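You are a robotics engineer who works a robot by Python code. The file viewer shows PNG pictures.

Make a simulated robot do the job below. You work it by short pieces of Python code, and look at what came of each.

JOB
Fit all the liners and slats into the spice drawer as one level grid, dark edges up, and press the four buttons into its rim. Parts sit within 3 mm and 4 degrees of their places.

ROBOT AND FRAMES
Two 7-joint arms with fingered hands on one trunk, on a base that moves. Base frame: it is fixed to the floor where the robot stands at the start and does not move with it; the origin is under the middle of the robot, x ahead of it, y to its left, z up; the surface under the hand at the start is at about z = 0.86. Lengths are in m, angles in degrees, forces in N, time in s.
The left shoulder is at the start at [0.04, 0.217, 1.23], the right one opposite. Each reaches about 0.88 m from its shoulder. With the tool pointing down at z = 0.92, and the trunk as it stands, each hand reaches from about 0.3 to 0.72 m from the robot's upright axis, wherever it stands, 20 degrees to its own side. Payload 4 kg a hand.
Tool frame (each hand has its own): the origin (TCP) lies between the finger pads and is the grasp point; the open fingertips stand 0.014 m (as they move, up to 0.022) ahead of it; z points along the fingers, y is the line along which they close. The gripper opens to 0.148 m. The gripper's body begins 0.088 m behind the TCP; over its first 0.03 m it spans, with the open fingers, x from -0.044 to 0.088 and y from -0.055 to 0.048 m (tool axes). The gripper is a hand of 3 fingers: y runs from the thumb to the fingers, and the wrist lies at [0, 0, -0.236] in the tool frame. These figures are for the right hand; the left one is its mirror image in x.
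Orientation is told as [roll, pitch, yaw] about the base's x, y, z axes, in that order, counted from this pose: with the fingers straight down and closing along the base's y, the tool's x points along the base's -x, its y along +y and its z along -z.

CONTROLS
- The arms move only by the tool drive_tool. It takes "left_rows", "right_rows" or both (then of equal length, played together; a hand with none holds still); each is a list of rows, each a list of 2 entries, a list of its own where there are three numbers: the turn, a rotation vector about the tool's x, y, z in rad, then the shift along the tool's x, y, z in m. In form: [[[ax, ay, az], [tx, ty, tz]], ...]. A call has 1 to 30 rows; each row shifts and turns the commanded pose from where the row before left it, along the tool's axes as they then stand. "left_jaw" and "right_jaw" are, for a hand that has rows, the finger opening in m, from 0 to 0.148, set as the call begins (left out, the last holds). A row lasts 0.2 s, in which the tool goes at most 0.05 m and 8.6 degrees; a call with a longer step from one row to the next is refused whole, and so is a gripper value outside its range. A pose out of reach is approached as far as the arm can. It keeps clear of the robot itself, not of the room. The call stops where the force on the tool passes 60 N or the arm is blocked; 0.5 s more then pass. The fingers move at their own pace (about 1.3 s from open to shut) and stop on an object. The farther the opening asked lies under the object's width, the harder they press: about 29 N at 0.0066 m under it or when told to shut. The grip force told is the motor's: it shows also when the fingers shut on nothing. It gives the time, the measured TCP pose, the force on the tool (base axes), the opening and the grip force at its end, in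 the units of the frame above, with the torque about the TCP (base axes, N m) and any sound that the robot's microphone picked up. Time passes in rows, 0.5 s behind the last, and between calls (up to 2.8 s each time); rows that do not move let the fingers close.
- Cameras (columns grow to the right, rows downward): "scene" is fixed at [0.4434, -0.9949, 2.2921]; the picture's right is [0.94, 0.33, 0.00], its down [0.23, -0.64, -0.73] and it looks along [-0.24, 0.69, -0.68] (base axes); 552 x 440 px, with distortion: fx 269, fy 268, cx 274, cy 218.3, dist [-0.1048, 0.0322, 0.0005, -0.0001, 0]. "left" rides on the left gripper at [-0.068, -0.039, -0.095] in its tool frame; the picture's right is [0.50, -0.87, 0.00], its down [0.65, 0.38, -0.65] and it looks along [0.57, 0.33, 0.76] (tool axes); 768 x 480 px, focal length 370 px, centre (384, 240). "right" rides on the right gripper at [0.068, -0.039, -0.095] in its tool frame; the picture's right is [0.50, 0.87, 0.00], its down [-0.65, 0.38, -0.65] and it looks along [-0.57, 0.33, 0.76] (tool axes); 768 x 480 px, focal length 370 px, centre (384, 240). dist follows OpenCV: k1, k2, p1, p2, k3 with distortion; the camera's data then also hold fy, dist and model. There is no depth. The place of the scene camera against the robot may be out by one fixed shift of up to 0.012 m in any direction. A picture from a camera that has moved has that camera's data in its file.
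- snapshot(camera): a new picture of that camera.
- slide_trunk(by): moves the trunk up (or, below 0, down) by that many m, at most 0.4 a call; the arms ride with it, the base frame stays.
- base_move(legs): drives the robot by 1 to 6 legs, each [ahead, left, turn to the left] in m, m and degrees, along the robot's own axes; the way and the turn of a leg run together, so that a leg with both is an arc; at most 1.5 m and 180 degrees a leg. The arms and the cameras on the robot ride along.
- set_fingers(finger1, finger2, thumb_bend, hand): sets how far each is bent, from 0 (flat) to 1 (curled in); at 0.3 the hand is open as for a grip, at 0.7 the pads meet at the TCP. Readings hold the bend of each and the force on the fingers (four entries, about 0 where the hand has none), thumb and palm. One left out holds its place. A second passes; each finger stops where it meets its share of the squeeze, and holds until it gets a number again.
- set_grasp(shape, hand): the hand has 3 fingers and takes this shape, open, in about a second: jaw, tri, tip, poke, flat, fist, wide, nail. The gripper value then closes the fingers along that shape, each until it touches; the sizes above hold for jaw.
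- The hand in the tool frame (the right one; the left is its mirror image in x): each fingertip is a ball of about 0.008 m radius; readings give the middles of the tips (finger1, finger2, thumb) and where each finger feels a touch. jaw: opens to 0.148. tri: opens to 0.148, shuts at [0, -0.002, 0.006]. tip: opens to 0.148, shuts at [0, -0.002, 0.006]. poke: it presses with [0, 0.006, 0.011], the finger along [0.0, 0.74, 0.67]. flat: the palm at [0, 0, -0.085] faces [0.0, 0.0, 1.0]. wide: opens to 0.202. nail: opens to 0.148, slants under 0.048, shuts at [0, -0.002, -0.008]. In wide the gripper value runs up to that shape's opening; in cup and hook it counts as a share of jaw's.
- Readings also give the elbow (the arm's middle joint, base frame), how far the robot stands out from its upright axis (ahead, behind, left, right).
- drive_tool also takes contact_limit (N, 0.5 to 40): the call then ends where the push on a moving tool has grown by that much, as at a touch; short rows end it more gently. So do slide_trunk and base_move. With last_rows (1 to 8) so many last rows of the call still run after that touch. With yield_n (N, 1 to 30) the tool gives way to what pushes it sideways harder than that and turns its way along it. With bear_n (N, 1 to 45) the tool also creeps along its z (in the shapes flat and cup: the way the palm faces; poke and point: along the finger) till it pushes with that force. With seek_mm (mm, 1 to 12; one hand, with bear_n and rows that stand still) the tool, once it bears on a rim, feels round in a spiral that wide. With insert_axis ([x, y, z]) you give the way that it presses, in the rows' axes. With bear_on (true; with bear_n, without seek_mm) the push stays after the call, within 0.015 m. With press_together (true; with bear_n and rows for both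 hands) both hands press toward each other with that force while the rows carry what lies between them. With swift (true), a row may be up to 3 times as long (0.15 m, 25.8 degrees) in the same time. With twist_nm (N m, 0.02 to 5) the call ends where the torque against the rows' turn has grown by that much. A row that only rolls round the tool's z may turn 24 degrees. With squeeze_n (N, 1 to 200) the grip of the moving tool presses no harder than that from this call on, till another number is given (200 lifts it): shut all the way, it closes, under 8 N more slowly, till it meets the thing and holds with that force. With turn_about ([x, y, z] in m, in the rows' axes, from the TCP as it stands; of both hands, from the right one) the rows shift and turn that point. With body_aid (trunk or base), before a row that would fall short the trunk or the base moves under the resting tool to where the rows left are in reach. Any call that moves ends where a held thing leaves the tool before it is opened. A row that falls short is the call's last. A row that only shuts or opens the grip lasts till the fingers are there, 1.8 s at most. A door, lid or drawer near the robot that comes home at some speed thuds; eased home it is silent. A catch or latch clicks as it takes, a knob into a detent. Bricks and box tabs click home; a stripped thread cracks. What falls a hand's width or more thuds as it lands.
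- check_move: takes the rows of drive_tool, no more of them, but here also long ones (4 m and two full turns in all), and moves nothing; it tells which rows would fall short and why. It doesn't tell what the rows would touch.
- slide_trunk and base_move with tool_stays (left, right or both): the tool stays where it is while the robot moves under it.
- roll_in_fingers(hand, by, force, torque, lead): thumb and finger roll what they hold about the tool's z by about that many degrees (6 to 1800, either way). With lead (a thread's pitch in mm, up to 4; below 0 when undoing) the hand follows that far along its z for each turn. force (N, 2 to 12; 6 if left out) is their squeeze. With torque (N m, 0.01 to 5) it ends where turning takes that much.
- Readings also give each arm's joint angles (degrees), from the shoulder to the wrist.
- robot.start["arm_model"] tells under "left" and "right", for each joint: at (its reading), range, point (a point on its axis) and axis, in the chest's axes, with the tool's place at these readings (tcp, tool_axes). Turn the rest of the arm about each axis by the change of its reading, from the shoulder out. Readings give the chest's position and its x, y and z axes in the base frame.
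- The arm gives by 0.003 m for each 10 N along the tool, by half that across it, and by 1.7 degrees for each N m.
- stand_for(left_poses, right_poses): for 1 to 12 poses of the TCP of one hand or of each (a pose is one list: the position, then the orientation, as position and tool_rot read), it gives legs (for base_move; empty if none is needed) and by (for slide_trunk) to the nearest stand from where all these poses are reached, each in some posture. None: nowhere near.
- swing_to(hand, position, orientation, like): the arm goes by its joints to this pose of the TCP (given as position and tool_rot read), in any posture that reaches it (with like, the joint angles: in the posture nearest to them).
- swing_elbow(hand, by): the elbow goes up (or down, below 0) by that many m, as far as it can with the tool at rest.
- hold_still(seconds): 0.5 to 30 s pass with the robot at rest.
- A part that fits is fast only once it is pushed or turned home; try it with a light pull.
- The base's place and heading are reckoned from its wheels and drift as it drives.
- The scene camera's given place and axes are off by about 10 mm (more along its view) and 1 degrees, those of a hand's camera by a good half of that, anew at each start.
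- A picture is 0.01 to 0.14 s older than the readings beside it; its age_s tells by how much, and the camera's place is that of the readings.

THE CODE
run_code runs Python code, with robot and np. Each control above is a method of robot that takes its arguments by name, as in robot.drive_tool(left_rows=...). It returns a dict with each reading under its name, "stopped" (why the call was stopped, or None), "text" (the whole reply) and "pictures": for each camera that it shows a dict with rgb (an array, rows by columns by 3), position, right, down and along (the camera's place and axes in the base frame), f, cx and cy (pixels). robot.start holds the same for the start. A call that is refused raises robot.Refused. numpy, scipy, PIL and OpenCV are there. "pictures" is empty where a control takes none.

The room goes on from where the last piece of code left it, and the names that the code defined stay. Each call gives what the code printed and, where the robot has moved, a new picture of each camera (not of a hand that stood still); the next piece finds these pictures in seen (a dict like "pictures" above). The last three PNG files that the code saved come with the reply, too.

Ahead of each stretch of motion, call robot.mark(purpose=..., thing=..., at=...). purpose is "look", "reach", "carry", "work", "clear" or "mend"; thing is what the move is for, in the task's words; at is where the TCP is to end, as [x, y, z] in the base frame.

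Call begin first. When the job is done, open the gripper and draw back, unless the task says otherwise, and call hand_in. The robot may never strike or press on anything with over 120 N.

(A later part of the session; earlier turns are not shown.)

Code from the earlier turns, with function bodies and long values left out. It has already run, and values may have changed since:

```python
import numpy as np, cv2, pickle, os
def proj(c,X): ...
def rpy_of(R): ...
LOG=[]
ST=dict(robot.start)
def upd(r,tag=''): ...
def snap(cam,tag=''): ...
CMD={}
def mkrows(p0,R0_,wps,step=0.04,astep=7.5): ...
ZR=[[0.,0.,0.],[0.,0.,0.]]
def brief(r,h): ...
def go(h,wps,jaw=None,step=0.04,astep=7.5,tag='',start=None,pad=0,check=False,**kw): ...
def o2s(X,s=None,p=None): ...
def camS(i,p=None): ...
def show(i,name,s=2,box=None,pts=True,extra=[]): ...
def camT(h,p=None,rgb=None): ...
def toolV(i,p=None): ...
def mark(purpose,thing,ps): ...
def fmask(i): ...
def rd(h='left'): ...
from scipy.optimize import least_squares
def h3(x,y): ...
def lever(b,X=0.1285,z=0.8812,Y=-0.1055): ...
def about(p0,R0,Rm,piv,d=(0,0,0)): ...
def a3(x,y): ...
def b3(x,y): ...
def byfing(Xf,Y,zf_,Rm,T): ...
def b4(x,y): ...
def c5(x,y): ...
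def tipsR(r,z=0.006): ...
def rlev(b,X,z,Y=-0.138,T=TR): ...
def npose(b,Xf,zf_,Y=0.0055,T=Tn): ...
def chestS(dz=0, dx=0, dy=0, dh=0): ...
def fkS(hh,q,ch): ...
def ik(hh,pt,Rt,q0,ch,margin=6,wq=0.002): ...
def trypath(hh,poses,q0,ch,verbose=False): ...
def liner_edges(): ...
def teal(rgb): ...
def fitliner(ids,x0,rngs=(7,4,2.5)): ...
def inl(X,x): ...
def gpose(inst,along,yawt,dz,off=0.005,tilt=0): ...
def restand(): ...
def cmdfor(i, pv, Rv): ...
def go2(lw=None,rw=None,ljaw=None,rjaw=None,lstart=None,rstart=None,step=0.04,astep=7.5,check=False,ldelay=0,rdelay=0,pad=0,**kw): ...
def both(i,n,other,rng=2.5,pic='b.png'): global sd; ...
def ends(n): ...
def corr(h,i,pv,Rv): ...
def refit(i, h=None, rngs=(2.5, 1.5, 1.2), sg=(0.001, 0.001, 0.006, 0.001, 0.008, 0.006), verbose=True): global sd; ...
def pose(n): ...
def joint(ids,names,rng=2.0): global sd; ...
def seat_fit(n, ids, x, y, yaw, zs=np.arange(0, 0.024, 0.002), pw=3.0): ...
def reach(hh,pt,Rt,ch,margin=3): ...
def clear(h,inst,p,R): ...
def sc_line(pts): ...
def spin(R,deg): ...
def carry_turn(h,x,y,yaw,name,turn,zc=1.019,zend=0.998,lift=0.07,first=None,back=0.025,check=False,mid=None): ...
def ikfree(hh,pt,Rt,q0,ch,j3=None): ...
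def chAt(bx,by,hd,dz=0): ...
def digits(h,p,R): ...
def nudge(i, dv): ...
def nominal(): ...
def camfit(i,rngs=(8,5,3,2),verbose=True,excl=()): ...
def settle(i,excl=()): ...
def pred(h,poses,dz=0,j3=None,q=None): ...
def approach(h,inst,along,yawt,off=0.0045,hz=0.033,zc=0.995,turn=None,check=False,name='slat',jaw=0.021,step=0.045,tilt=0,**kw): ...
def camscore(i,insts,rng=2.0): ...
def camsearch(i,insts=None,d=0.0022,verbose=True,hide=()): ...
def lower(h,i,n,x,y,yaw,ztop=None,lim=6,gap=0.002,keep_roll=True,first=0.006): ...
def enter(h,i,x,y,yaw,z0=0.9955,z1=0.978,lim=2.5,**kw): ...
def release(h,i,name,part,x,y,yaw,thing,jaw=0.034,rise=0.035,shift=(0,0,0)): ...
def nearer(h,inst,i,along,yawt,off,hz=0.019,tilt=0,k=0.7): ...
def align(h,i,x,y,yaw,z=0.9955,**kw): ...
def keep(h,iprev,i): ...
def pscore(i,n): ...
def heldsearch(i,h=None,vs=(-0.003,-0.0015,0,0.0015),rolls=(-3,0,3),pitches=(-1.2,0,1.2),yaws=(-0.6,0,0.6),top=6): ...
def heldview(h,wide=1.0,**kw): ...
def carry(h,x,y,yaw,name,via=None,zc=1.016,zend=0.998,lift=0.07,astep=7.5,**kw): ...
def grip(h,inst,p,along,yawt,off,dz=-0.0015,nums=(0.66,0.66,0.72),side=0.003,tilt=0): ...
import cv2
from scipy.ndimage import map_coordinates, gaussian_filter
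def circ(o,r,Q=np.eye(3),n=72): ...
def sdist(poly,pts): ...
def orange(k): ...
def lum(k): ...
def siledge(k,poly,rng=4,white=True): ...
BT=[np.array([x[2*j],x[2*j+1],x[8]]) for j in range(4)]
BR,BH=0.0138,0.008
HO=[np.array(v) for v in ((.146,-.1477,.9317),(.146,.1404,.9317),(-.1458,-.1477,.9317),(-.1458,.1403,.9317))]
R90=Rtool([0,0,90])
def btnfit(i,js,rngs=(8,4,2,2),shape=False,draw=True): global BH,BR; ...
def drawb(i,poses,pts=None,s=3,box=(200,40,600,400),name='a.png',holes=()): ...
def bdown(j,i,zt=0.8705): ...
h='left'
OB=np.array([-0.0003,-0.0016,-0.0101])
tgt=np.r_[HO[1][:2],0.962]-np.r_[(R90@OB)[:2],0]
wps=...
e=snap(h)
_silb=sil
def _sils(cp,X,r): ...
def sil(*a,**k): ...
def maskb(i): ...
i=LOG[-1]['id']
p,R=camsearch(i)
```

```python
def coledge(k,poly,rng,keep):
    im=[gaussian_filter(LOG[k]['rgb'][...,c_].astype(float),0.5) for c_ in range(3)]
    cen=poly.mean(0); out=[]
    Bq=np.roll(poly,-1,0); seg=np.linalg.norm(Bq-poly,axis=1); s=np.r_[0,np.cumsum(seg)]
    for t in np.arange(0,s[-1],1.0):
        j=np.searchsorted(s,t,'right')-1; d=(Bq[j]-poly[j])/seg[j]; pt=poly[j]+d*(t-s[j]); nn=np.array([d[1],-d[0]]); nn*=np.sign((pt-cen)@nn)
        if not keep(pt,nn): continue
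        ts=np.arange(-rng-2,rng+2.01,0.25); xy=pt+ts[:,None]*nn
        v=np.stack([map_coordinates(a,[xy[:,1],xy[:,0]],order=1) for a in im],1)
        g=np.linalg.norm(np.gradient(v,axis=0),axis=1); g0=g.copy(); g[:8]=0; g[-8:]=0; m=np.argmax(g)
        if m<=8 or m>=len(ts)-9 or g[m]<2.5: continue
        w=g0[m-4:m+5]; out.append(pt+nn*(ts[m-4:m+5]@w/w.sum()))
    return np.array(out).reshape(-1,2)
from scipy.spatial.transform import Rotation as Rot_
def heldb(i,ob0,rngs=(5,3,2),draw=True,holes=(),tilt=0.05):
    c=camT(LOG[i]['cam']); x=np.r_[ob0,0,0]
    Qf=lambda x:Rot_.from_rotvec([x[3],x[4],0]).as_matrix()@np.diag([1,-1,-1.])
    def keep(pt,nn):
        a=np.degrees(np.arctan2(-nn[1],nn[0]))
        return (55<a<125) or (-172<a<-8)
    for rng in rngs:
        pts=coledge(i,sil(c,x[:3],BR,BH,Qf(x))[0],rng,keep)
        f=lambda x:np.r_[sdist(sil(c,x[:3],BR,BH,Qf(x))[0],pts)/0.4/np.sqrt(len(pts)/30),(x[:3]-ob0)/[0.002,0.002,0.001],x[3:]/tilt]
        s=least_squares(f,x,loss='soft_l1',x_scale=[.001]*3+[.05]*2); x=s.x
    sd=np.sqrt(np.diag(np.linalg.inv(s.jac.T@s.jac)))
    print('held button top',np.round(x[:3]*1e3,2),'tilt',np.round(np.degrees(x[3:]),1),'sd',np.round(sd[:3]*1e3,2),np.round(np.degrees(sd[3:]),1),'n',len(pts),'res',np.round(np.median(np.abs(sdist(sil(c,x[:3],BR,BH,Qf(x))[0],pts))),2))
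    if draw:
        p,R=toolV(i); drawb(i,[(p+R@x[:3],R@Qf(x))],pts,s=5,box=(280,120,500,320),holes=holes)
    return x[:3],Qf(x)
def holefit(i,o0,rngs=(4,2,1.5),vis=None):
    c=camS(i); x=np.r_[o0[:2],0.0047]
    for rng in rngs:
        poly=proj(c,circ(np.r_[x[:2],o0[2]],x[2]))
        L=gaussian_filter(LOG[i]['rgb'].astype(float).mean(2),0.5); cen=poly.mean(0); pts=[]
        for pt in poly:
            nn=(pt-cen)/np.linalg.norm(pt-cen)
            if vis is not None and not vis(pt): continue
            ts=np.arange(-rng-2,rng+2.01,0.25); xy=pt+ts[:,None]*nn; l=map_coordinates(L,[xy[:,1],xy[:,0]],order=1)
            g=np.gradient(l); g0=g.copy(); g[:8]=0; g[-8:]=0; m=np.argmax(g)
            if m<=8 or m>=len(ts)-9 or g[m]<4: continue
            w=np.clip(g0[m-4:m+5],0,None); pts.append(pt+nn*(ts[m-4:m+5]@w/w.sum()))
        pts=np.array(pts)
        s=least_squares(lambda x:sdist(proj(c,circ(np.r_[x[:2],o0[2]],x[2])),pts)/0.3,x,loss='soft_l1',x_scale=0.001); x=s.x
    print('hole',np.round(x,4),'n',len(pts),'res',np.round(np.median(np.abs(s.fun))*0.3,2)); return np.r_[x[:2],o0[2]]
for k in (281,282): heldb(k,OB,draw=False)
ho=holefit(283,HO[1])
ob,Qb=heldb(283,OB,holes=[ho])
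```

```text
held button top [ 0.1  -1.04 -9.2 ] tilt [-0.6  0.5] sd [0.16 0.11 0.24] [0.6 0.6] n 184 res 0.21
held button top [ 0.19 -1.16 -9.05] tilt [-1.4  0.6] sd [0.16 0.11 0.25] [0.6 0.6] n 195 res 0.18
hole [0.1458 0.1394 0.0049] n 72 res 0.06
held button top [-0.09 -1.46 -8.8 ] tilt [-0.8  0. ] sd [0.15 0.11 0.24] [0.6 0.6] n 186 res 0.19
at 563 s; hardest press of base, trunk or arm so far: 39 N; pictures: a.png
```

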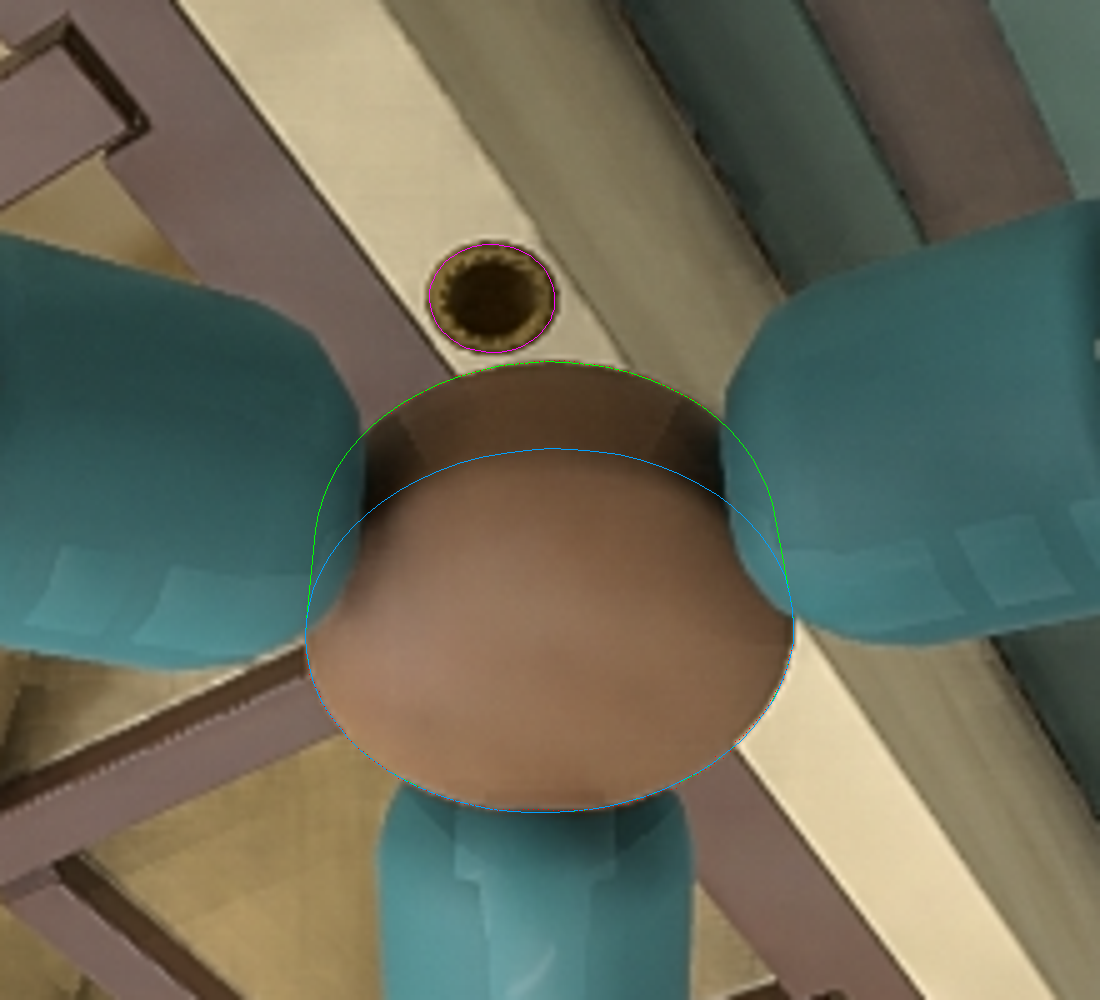

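```python
HO[1]=ho
OB=np.array([-0.0003,-0.0018,-0.0093])
def btgt(ho,z,ob=None):
    ob=OB if ob is None else ob
    return np.r_[ho[:2]-(RB@ob)[:2],z]
RB=R90
def bhover(ho,i,z,gain=1.0,step=0.005):
    p,R=toolV(i); pc,Rc=CMD[h]; t=btgt(ho,z); d=t-p; d[:2]*=gain; Rg=RB@R.T@Rc
    r=go(h,[(pc+d*[1,1,0.6],Rg,step),(pc+d,Rg,step*0.6)],start=CMD[h],pad=1); rd(h)
    return blook(ho)
def blook(ho):
    e=snap(h); i=e['id']; maskb(i); p,R=camsearch(i,verbose=False); ob,Qb=heldb(i,OB,holes=[ho]); ob=ob+[-0.0002,-0.0003,-0.0005]
    top=p+R@ob; ax=R@Qb[:,2]
    print('img',i,'tool',np.round(p,4),np.round(rpy_of(R),2),'button top',np.round(top,4),'off hole mm',np.round((top-ho)[:2]*1e3,2),'tip off',np.round((top-ax*0.02-ho)[:2]*1e3,2)); return i
i=bhover(HO[1],283,0.950,gain=0.75)
```

```text
t 564.4 left [0.7759, 0.3598, 0.9504] [0.3, 0.1, 87.1] F [0.4, -0.8, -0.1] T [-0.04, 0.0, 0.03] w 0.0248 gf 4.0 q [86.5, 84.9, -87.9, 82.1, -124.3, 107.5, -14.3] chest z 1.1973 stopped: None
    left joints allow a turn about the tool's z of: [160.0, -180.0]
    hardest press of base, trunk or arm so far: 39 N
    stops so far: 4
tips [[-0.0167, 0.0091, -0.0094], [0.0167, 0.0081, -0.0088], [-0.0007, -0.0217, -0.0075]] w 0.0248 ff [2.5, 3.0, 0.0, 0.1, 3.5, 0.0] bend [0.7, 0.7, 0.56]
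left_touch: [[-0.0118, 0.0059, -0.0089], [0.0125, 0.0061, -0.0077], [0.0007, -0.0166, -0.0081]]
held button top [-0.04 -1.48 -8.61] tilt [-1.3  0.7] sd [0.15 0.11 0.24] [0.6 0.6] n 192 res 0.21
img 284 tool [0.1446 0.1386 0.9502] [ 0.16  0.29 90.17] button top [0.1464 0.1389 0.9593] off hole mm [ 0.59 -0.54] tip off [ 0.08 -0.88]
at 564 s; hardest press of base, trunk or arm so far: 39 N; pictures: scene, left, a.png
```

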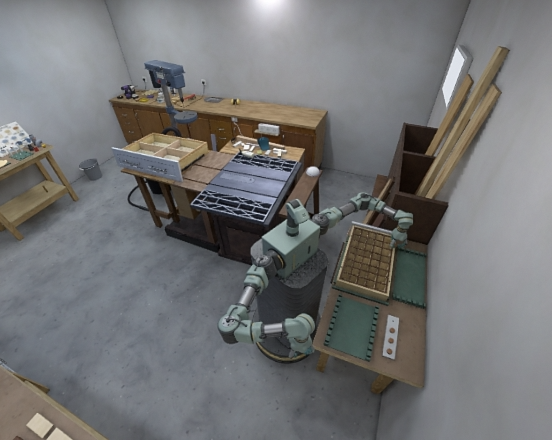

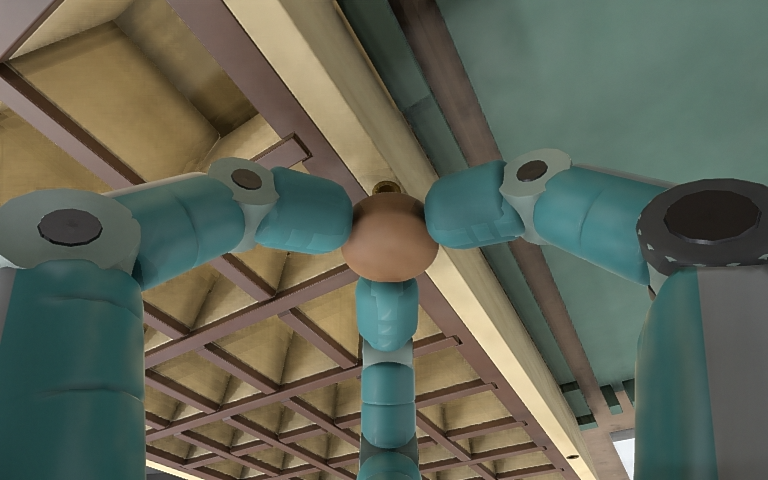

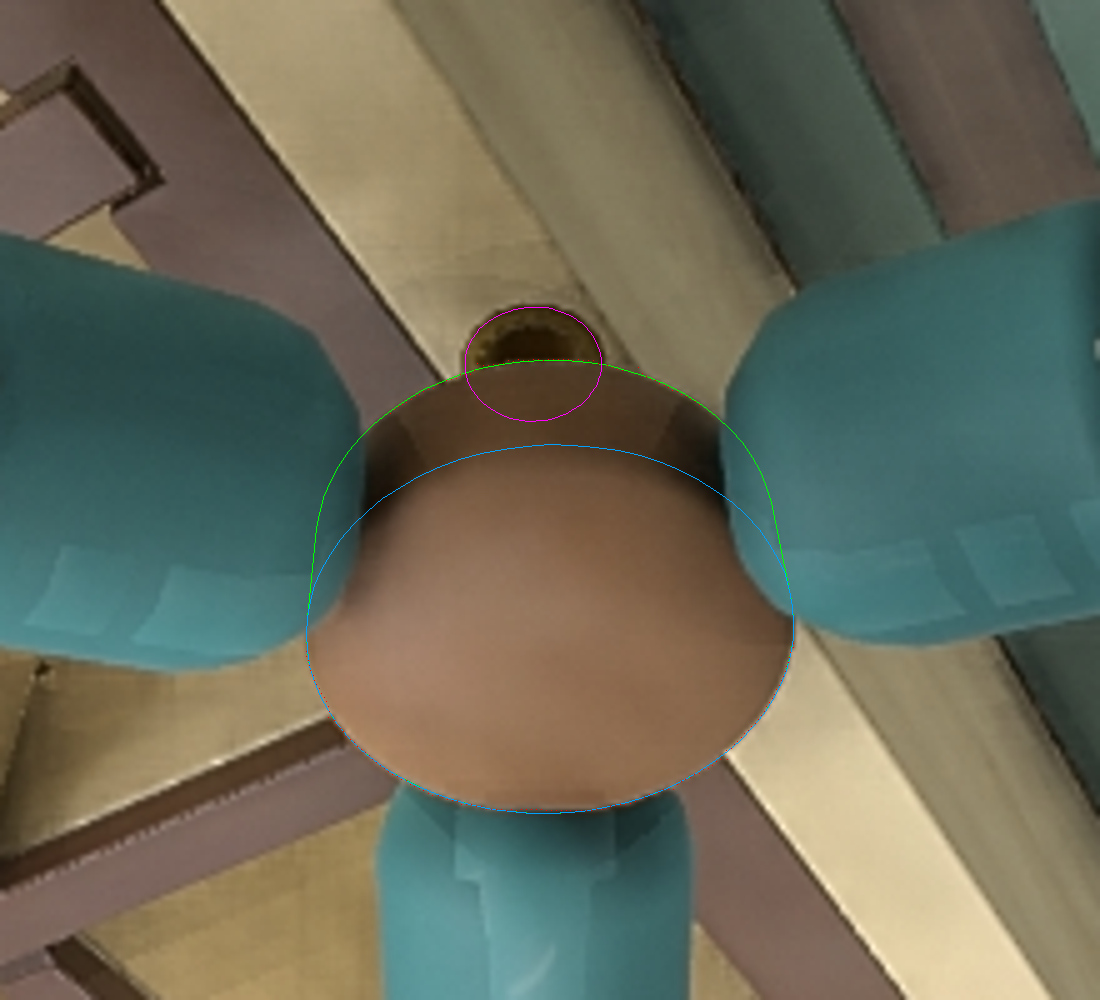

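```python
def bins(i,dxy=(0,0),z=0.930,lim=3,step=0.0015):
    p,R=toolV(i); pc,Rc=CMD[h]
    r=go(h,[(pc+[dxy[0],dxy[1],-0.003],Rc,0.003),(pc+[dxy[0],dxy[1],z-p[2]],Rc,step)],start=CMD[h],contact_limit=lim); rd(h); return r
r=bins(284,(-0.0002,0.0006)); i=blook(HO[1])
```

```text
t 567.6 left [0.7758, 0.3608, 0.9316] [0.3, 0.1, 87.1] F [-0.4, -0.9, 0.7] T [-0.03, -0.02, -0.02] w 0.0252 gf 3.7 q [83.8, 84.8, -88.4, 81.8, -121.9, 103.0, -12.4] chest z 1.1973 stopped: None
    left joints allow a turn about the tool's z of: [160.0, -180.0]
    hardest press of base, trunk or arm so far: 39 N
    stops so far: 4
tips [[-0.0167, 0.0091, -0.0094], [0.0167, 0.0081, -0.0088], [-0.0006, -0.0207, -0.0078]] w 0.0252 ff [1.6, 3.0, 0.0, 0.1, 3.5, 0.1] bend [0.69, 0.7, 0.56]
left_touch: [[-0.0122, 0.0058, -0.0086], [0.0122, 0.0055, -0.0085], [-0.0005, -0.015, -0.0082]]
held button top [-0.23 -1.31 -9.1 ] tilt [-0.3  1.1] sd [0.16 0.11 0.24] [0.6 0.6] n 176 res 0.18
img 285 tool [0.1442 0.1395 0.9316] [ 0.2   0.27 90.17] button top [0.1459 0.14   0.9412] off hole mm [0.07 0.61] tip off [-0.1   0.13]
at 568 s; hardest press of base, trunk or arm so far: 39 N; pictures: scene, left, a.png
```

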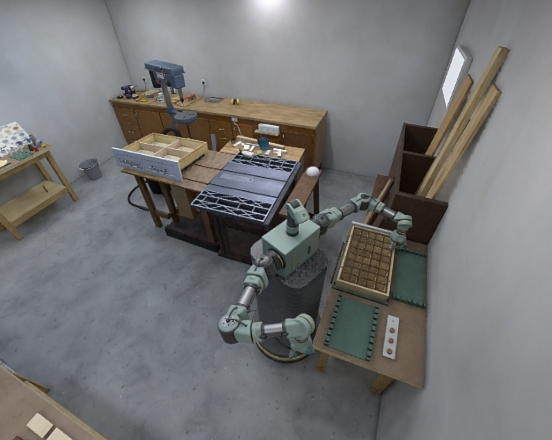

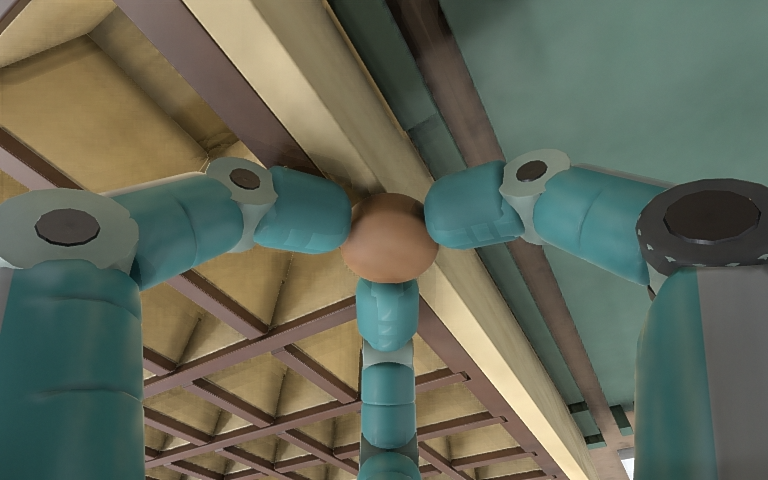

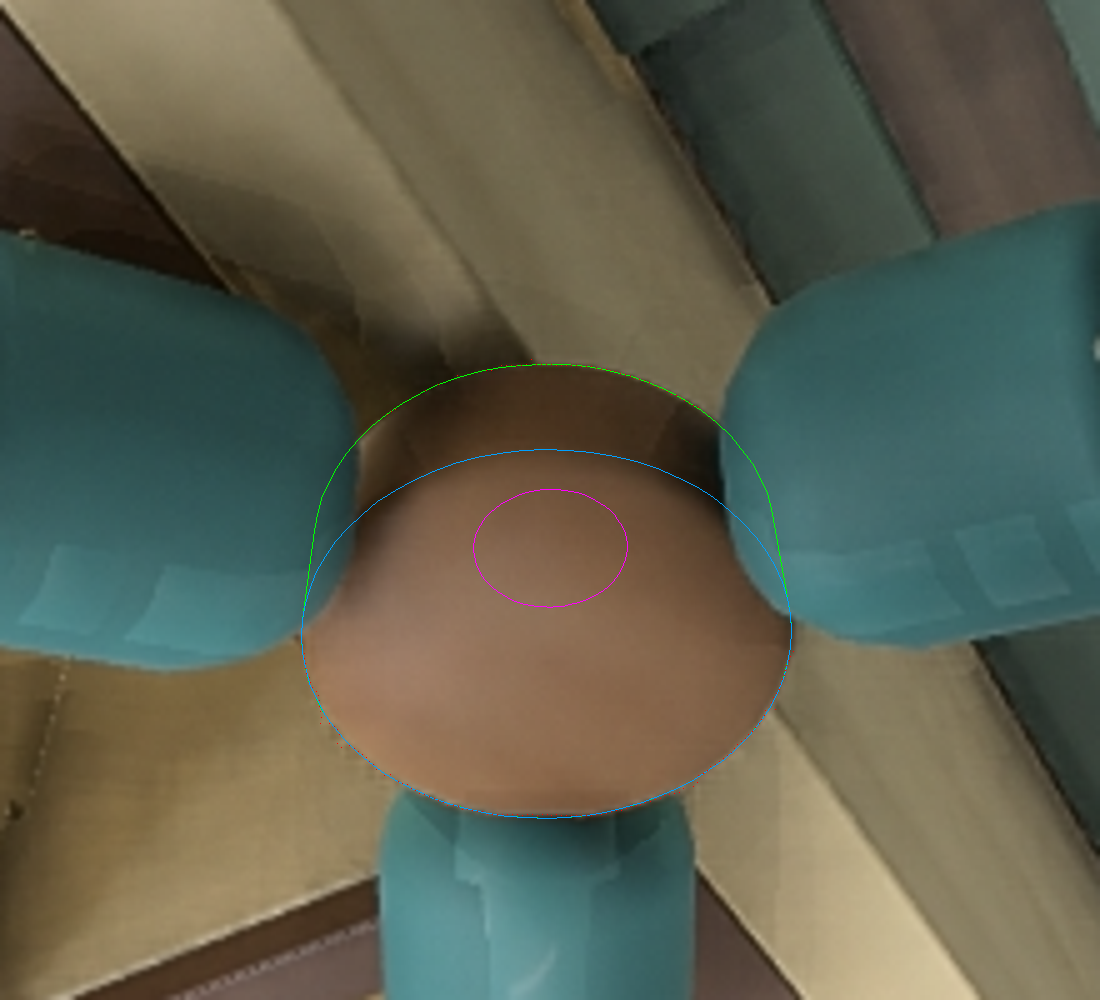

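```python
mark('work','button',HO[1]+[0,0,0.008])
pc,Rc=CMD[h]
p0,R0_=CMD[h]; rows,p1,R1=mkrows(p0,R0_,[(pc+[0.0005,0,0.017],Rc,0.0085)],0.04,7.5)
r=robot.drive_tool(left_rows=[ZR]+rows,left_jaw=0.036); upd(r); CMD[h]=(p1,R1); brief(r,h); rd(h)
e=snap(h); i=e['id']; maskb(i); p,R=camsearch(i,verbose=False); print(p)
def seatb(i,ho,rngs=(6,3,2),keepf=None,box=(280,100,500,320)):
    c=camS(i); x=np.array([0.0,0,0]); top=lambda x:ho+[x[0],x[1],0.008+x[2]]
    m=LOG[i]['rgb'].astype(int); teal=((m[...,1]-m[...,0]>12)&(m[...,2]-m[...,0]>10)).astype(np.uint8); teal=cv2.dilate(teal,np.ones((7,7),np.uint8))
    keep=lambda pt,nn: not teal[int(round(pt[1])),int(round(pt[0]))]
    for rng in rngs:
        pts=coledge(i,sil(c,top(x),BR,BH)[0],rng,keep)
        f=lambda x:np.r_[sdist(sil(c,top(x),BR,BH)[0],pts)/0.4/np.sqrt(len(pts)/30),x[:2]/0.0003]
        s=least_squares(f,x,loss='soft_l1',x_scale=.001); x=s.x
    print('button off its seat mm',np.round(x*1e3,2),'n',len(pts),'res',np.round(np.median(np.abs(sdist(sil(c,top(x),BR,BH)[0],pts))),2))
    drawb(i,[(top(0*x),np.eye(3))],pts,s=5,box=box); return x
seatb(i,HO[1])
```

```text
t 569.8 left [0.7735, 0.3615, 0.9478] [0.3, 0.1, 87.1] F [0.5, 0.3, -0.1] T [0.01, -0.05, 0.0] w 0.0363 gf 0.0 q [85.6, 85.2, -87.4, 82.4, -123.9, 106.8, -14.0] chest z 1.1973 stopped: None
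    left joints allow a turn about the tool's z of: [160.0, -180.0]
    hardest press of base, trunk or arm so far: 39 N
    stops so far: 4
tips [[-0.0232, 0.013, -0.0072], [0.022, 0.0133, -0.0086], [-0.0005, -0.0255, -0.0073]] w 0.0363 ff [0.0, 0.1, 0.0, 0.1, 0.1, 0.0] bend [0.65, 0.65, 0.53]
[0.14304485 0.13944474 0.94733184]
button off its seat mm [-0.03  0.14  0.49] n 261 res 0.23
at 570 s; hardest press of base, trunk or arm so far: 39 N; pictures: scene, left, a.png
```

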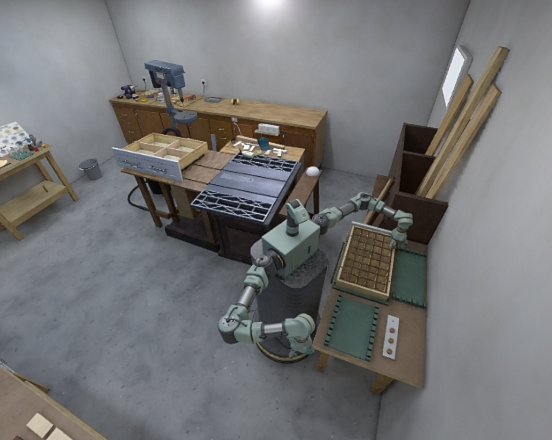

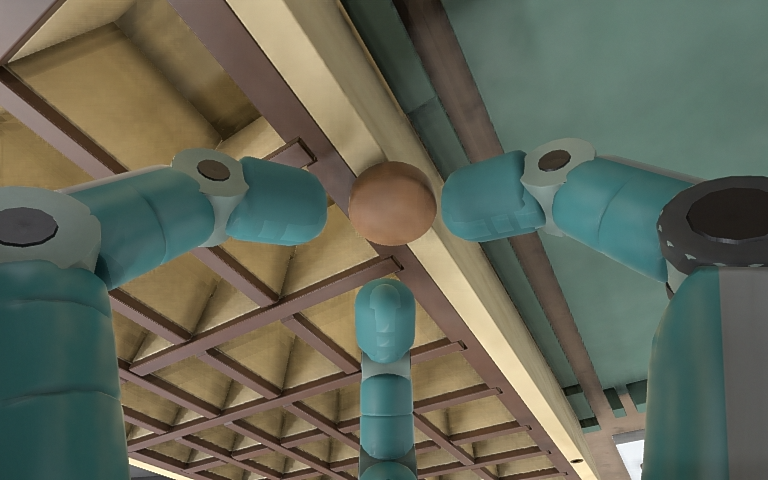

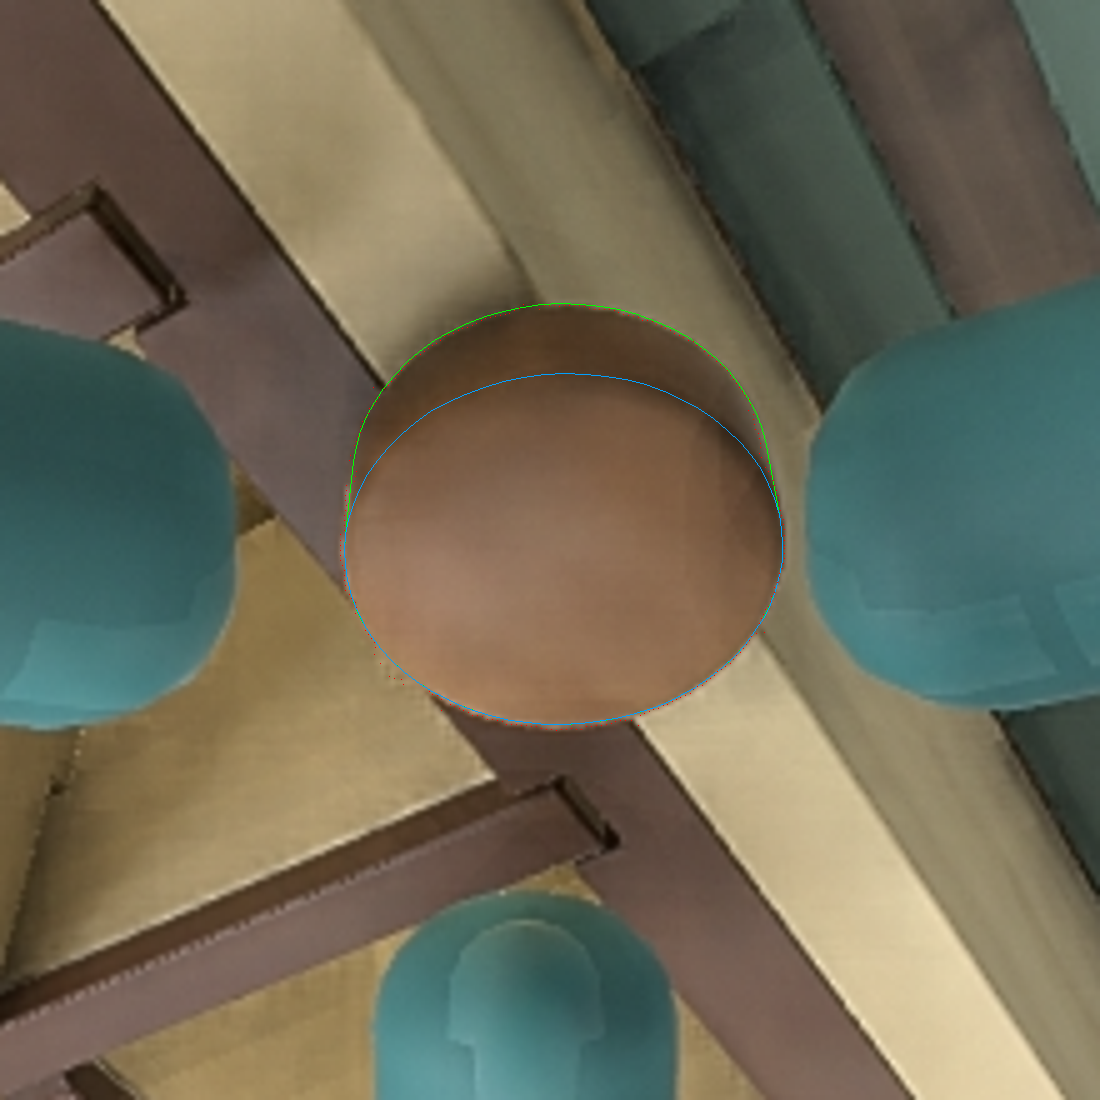

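```python
pc,Rc=CMD[h]
rows,p1,R1=mkrows(pc,Rc,[(pc+[0.001,0,0.0],Rc,0.0005),(pc+[0.001,0,-0.004],Rc,0.002),(pc+[0.001,0,-0.022],Rc,0.002)],0.04,7.5)
r=robot.drive_tool(left_rows=rows,left_jaw=0.0,squeeze_n=29,contact_limit=25); upd(r); brief(r,h); rd(h); print(r['text'][-900:])
e=snap(h); i=e['id']; maskb(i); p,R=camsearch(i,verbose=False); print(p)
drawb(i,[(HO[1]+[0,0,0.008],np.eye(3))],s=5,box=(280,100,500,320))
```

```text
t 574.4 left [0.777, 0.3594, 0.9421] [0.3, 0.3, 87.2] F [-2.8, -0.5, 6.5] T [0.0, 0.03, -0.04] w 0.0001 gf 28.3 q [84.3, 84.5, -87.1, 81.1, -123.2, 105.6, -13.9] chest z 1.1971 stopped: stopped in row 13 (left hand): the force on the tool changed by as much as was asked; the commanded pose now lies on the row's line, as far along as the tool got
    left joints allow a turn about the tool's z of: [160.0, -180.0]
    heard: snap
    hardest press of base, trunk or arm so far: 39 N
    stops so far: 4
    stopped in row 13 (left hand): the force on the tool changed by as much as was asked; the commanded pose now lies on the row's line, as far along as the tool got
tips [[-0.0048, 0.0034, -0.0095], [0.0045, 0.0038, -0.009], [-0.0001, -0.0054, -0.009]] w 0.0001 ff [0.0, 0.1, 0.0, 0.1, 0.0, 0.0] bend [0.75, 0.76, 0.64]
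heard: snap
: 0.0374
right_gripper_force: 0.2
right_shape: jaw
right_bend: [0.6, 0.6, 0.6]
right_finger forces: [0.0, 0.0, 0.0, 0.0, 0.0, 0.0]
right_fingertips: [[0.0231, 0.0139, 0.005], [-0.022, 0.0127, 0.0064], [0.0001, -0.0263, 0.0064]]
right_joint angles: [110.5, 67.1, -94.9, 114.4, -119.5, 123.1, 95.1]
right_elbow: [0.1074, -0.6094, 1.2542]
left joints allow a turn about the tool's z of: [160.0, -180.0]
trunk travel left (down, up): [-0.369, 0.136]
robot x, y, heading: [0.1626, -0.0369, -25.8]
stands out: [0.47, 0.276, 0.731, 0.61]
chest position: [0.1646, -0.036, 1.1971]
chest axes: [[0.901, -0.4338, -0.0029], [0.4338, 0.901, -0.0005], [0.0028, -0.0008, 1.0]]
heard: snap
hardest press of base, trunk or arm so far: 39 N
stops so far: 4
stopped in row 13 (left hand): the force on the tool changed by as much as was asked; the commanded pose now lies on the row's line, as far along as the tool got
[0.14739394 0.139842   0.94268289]
at 574 s; hardest press of base, trunk or arm so far: 39 N; pictures: scene, left, a.png
```

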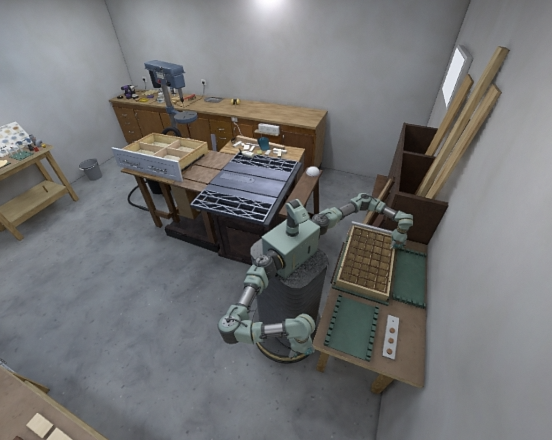

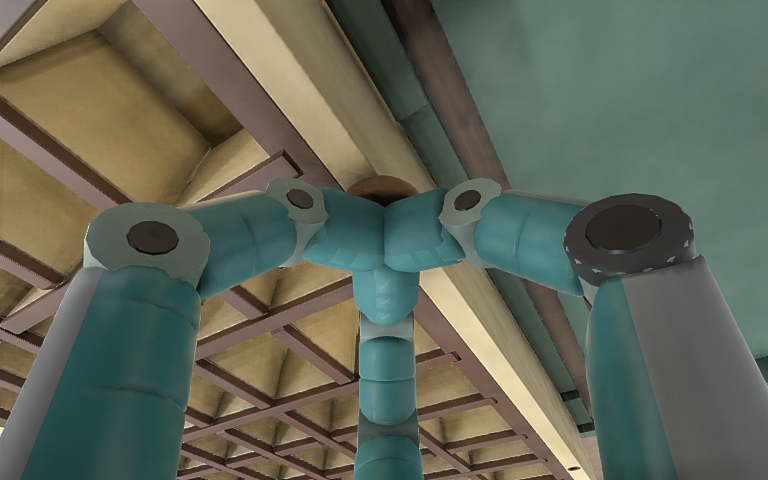

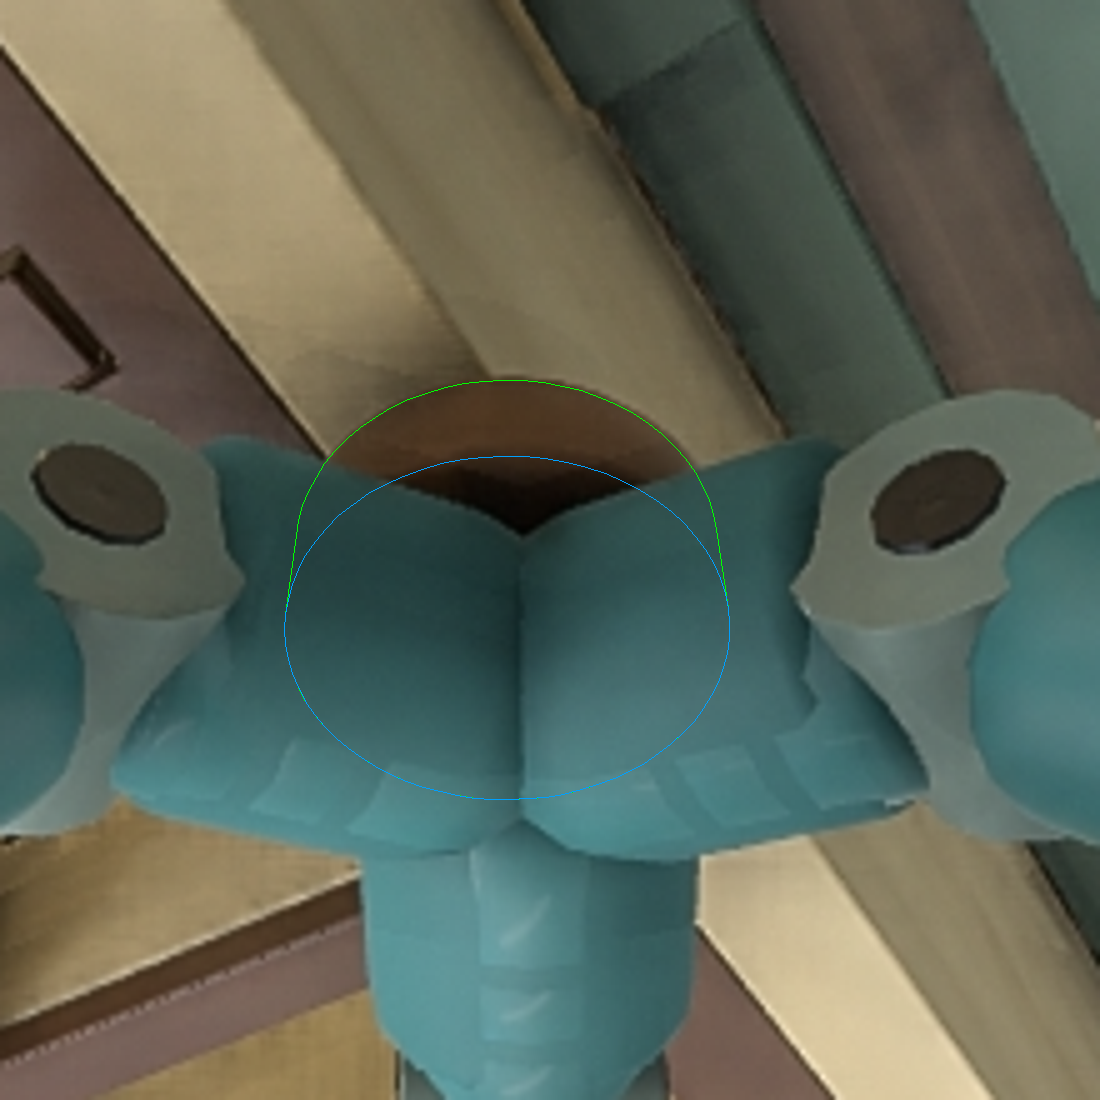

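```python
CMD[h]=toolV(i)
mark('reach','button',np.r_[BT[2][:2],0.871])
pc,Rc=CMD[h]
wps=[(pc+[0,0,0.012],R90,0.012),(np.array([0.15,0.115,0.972]),R90,0.03),(np.array([0.19,-0.27,0.972]),R90,0.048),(np.array([0.203,-0.385,0.935]),R90,0.045),(np.array([0.204,-0.415,0.908]),R90,0.022),(np.array([0.204,-0.4198,0.897]),R90,0.012)]
rows,p1,R1=mkrows(pc,Rc,wps,0.04,7.5); print(len(rows))
r=go(h,wps,start=CMD[h],jaw=0.039,pad=2); rd(h)
e=snap(h); i=e['id']; p,R=btnfit(i,[0,1,2]); print('button in tool',np.round(R.T@(BT[2]-p),4))
```

```text
19
t 579.6 left [0.8048, -0.2007, 0.8907] [-0.4, -0.5, 87.1] F [-0.8, -0.5, -0.3] T [-0.01, 0.0, 0.01] w 0.038 gf 0.0 q [81.1, 11.6, -83.3, 46.5, -133.9, 106.1, 23.8] chest z 1.1967 stopped: None
    left joints allow a turn about the tool's z of: [200.0, -160.0]
    hardest press of base, trunk or arm so far: 39 N
    stops so far: 4
tips [[-0.0238, 0.014, -0.0079], [0.0239, 0.0139, -0.0087], [-0.0005, -0.028, -0.0085]] w 0.038 ff [0.0, 0.0, 0.0, 0.0, 0.0, 0.0] bend [0.64, 0.64, 0.52]
img 288 tool [ 0.2018 -0.4187  0.889 ] [-0.38 -0.51 90.11] minus reading [-1.2  1.1 -1.7] n [85, 134, 128] r,h [0.0138 0.008 ] res 0.14
button in tool [ 0.0012 -0.0031  0.0101]
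at 580 s; hardest press of base, trunk or arm so far: 39 N; pictures: scene, left, a.png
```

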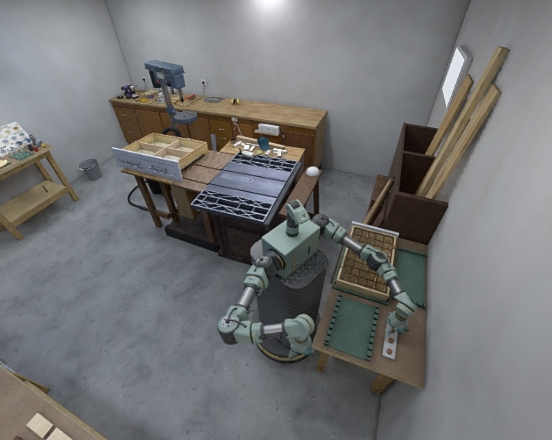

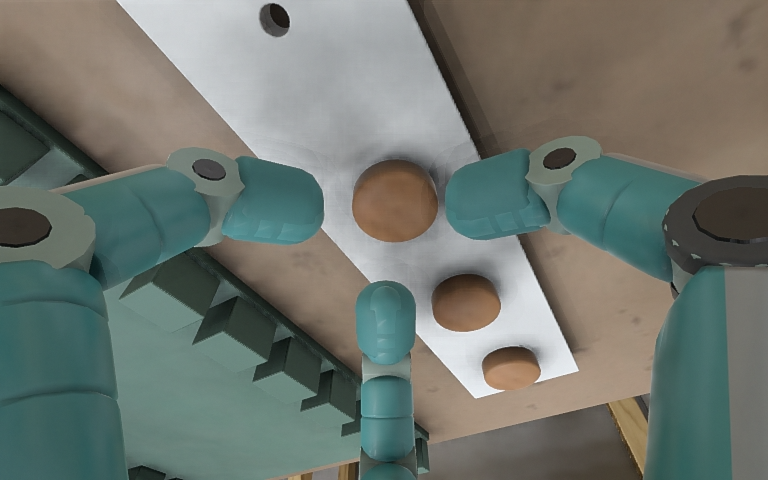

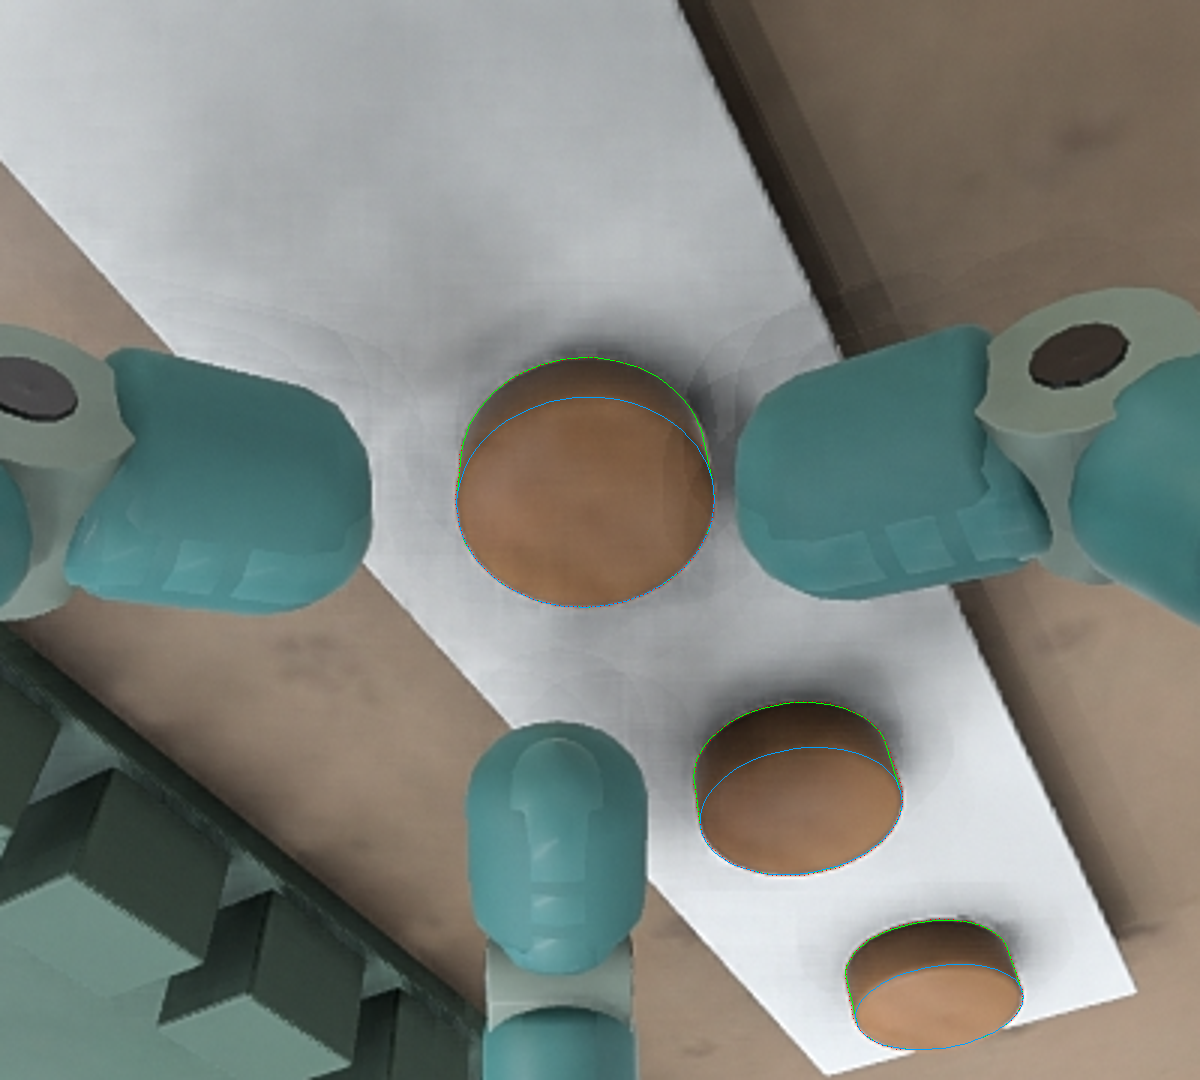

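```python
def bdown(j,i,js):
    p,R=toolV(i); pc,Rc=CMD[h]; d=pc-p; Rg=R90@R.T@Rc; xy=BT[j][:2]+[-0.0009,-0.0001]
    b=np.r_[xy,min(0.881,p[2]-0.002)]+d; c_=np.r_[xy,0.875]+d; e_=np.r_[xy,0.865]+d
    r=go(h,[(b,Rg,0.004),(c_,Rg,0.003),(e_,Rg,0.0012)],start=CMD[h],contact_limit=3); rd(h)
    e=snap(h); i=e['id']; p,R=btnfit(i,js); print('button in tool',np.round(R.T@(BT[j]-p),4)); return i
i=bdown(2,288,[0,1,2])
```

```text
t 582.9 left [0.8064, -0.2017, 0.8713] [0.1, 0.1, 87.2] F [-0.1, 0.0, 2.6] T [-0.01, -0.02, 0.01] w 0.0387 gf 0.0 q [79.3, 10.6, -82.7, 43.5, -133.5, 103.6, 23.0] chest z 1.1967 stopped: stopped in row 14 (left hand): the force on the tool changed by as much as was asked; the commanded pose now lies on the row's line, as far along as the tool got
    left joints allow a turn about the tool's z of: [200.0, -160.0]
    hardest press of base, trunk or arm so far: 39 N
    stops so far: 4
    stopped in row 14 (left hand): the force on the tool changed by as much as was asked; the commanded pose now lies on the row's line, as far along as the tool got
tips [[-0.0235, 0.0142, -0.008], [0.0232, 0.0133, -0.0085], [-0.0005, -0.028, -0.0085]] w 0.0387 ff [0.8, 1.0, 0.0, 0.0, 0.1, 0.0] bend [0.64, 0.64, 0.52]
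left_touch: [[-0.0199, 0.0106, 0.0], [0.0184, 0.0096, -0.0008], -]
img 289 tool [ 0.2039 -0.4196  0.8704] [4.00e-02 1.70e-01 9.02e+01] minus reading [-0.8  1.2 -0.9] n [81, 141, 98] r,h [0.0138 0.008 ] res 0.22
button in tool [ 0.0002 -0.001  -0.0085]
at 583 s; hardest press of base, trunk or arm so far: 39 N; pictures: scene, left, a.png
```

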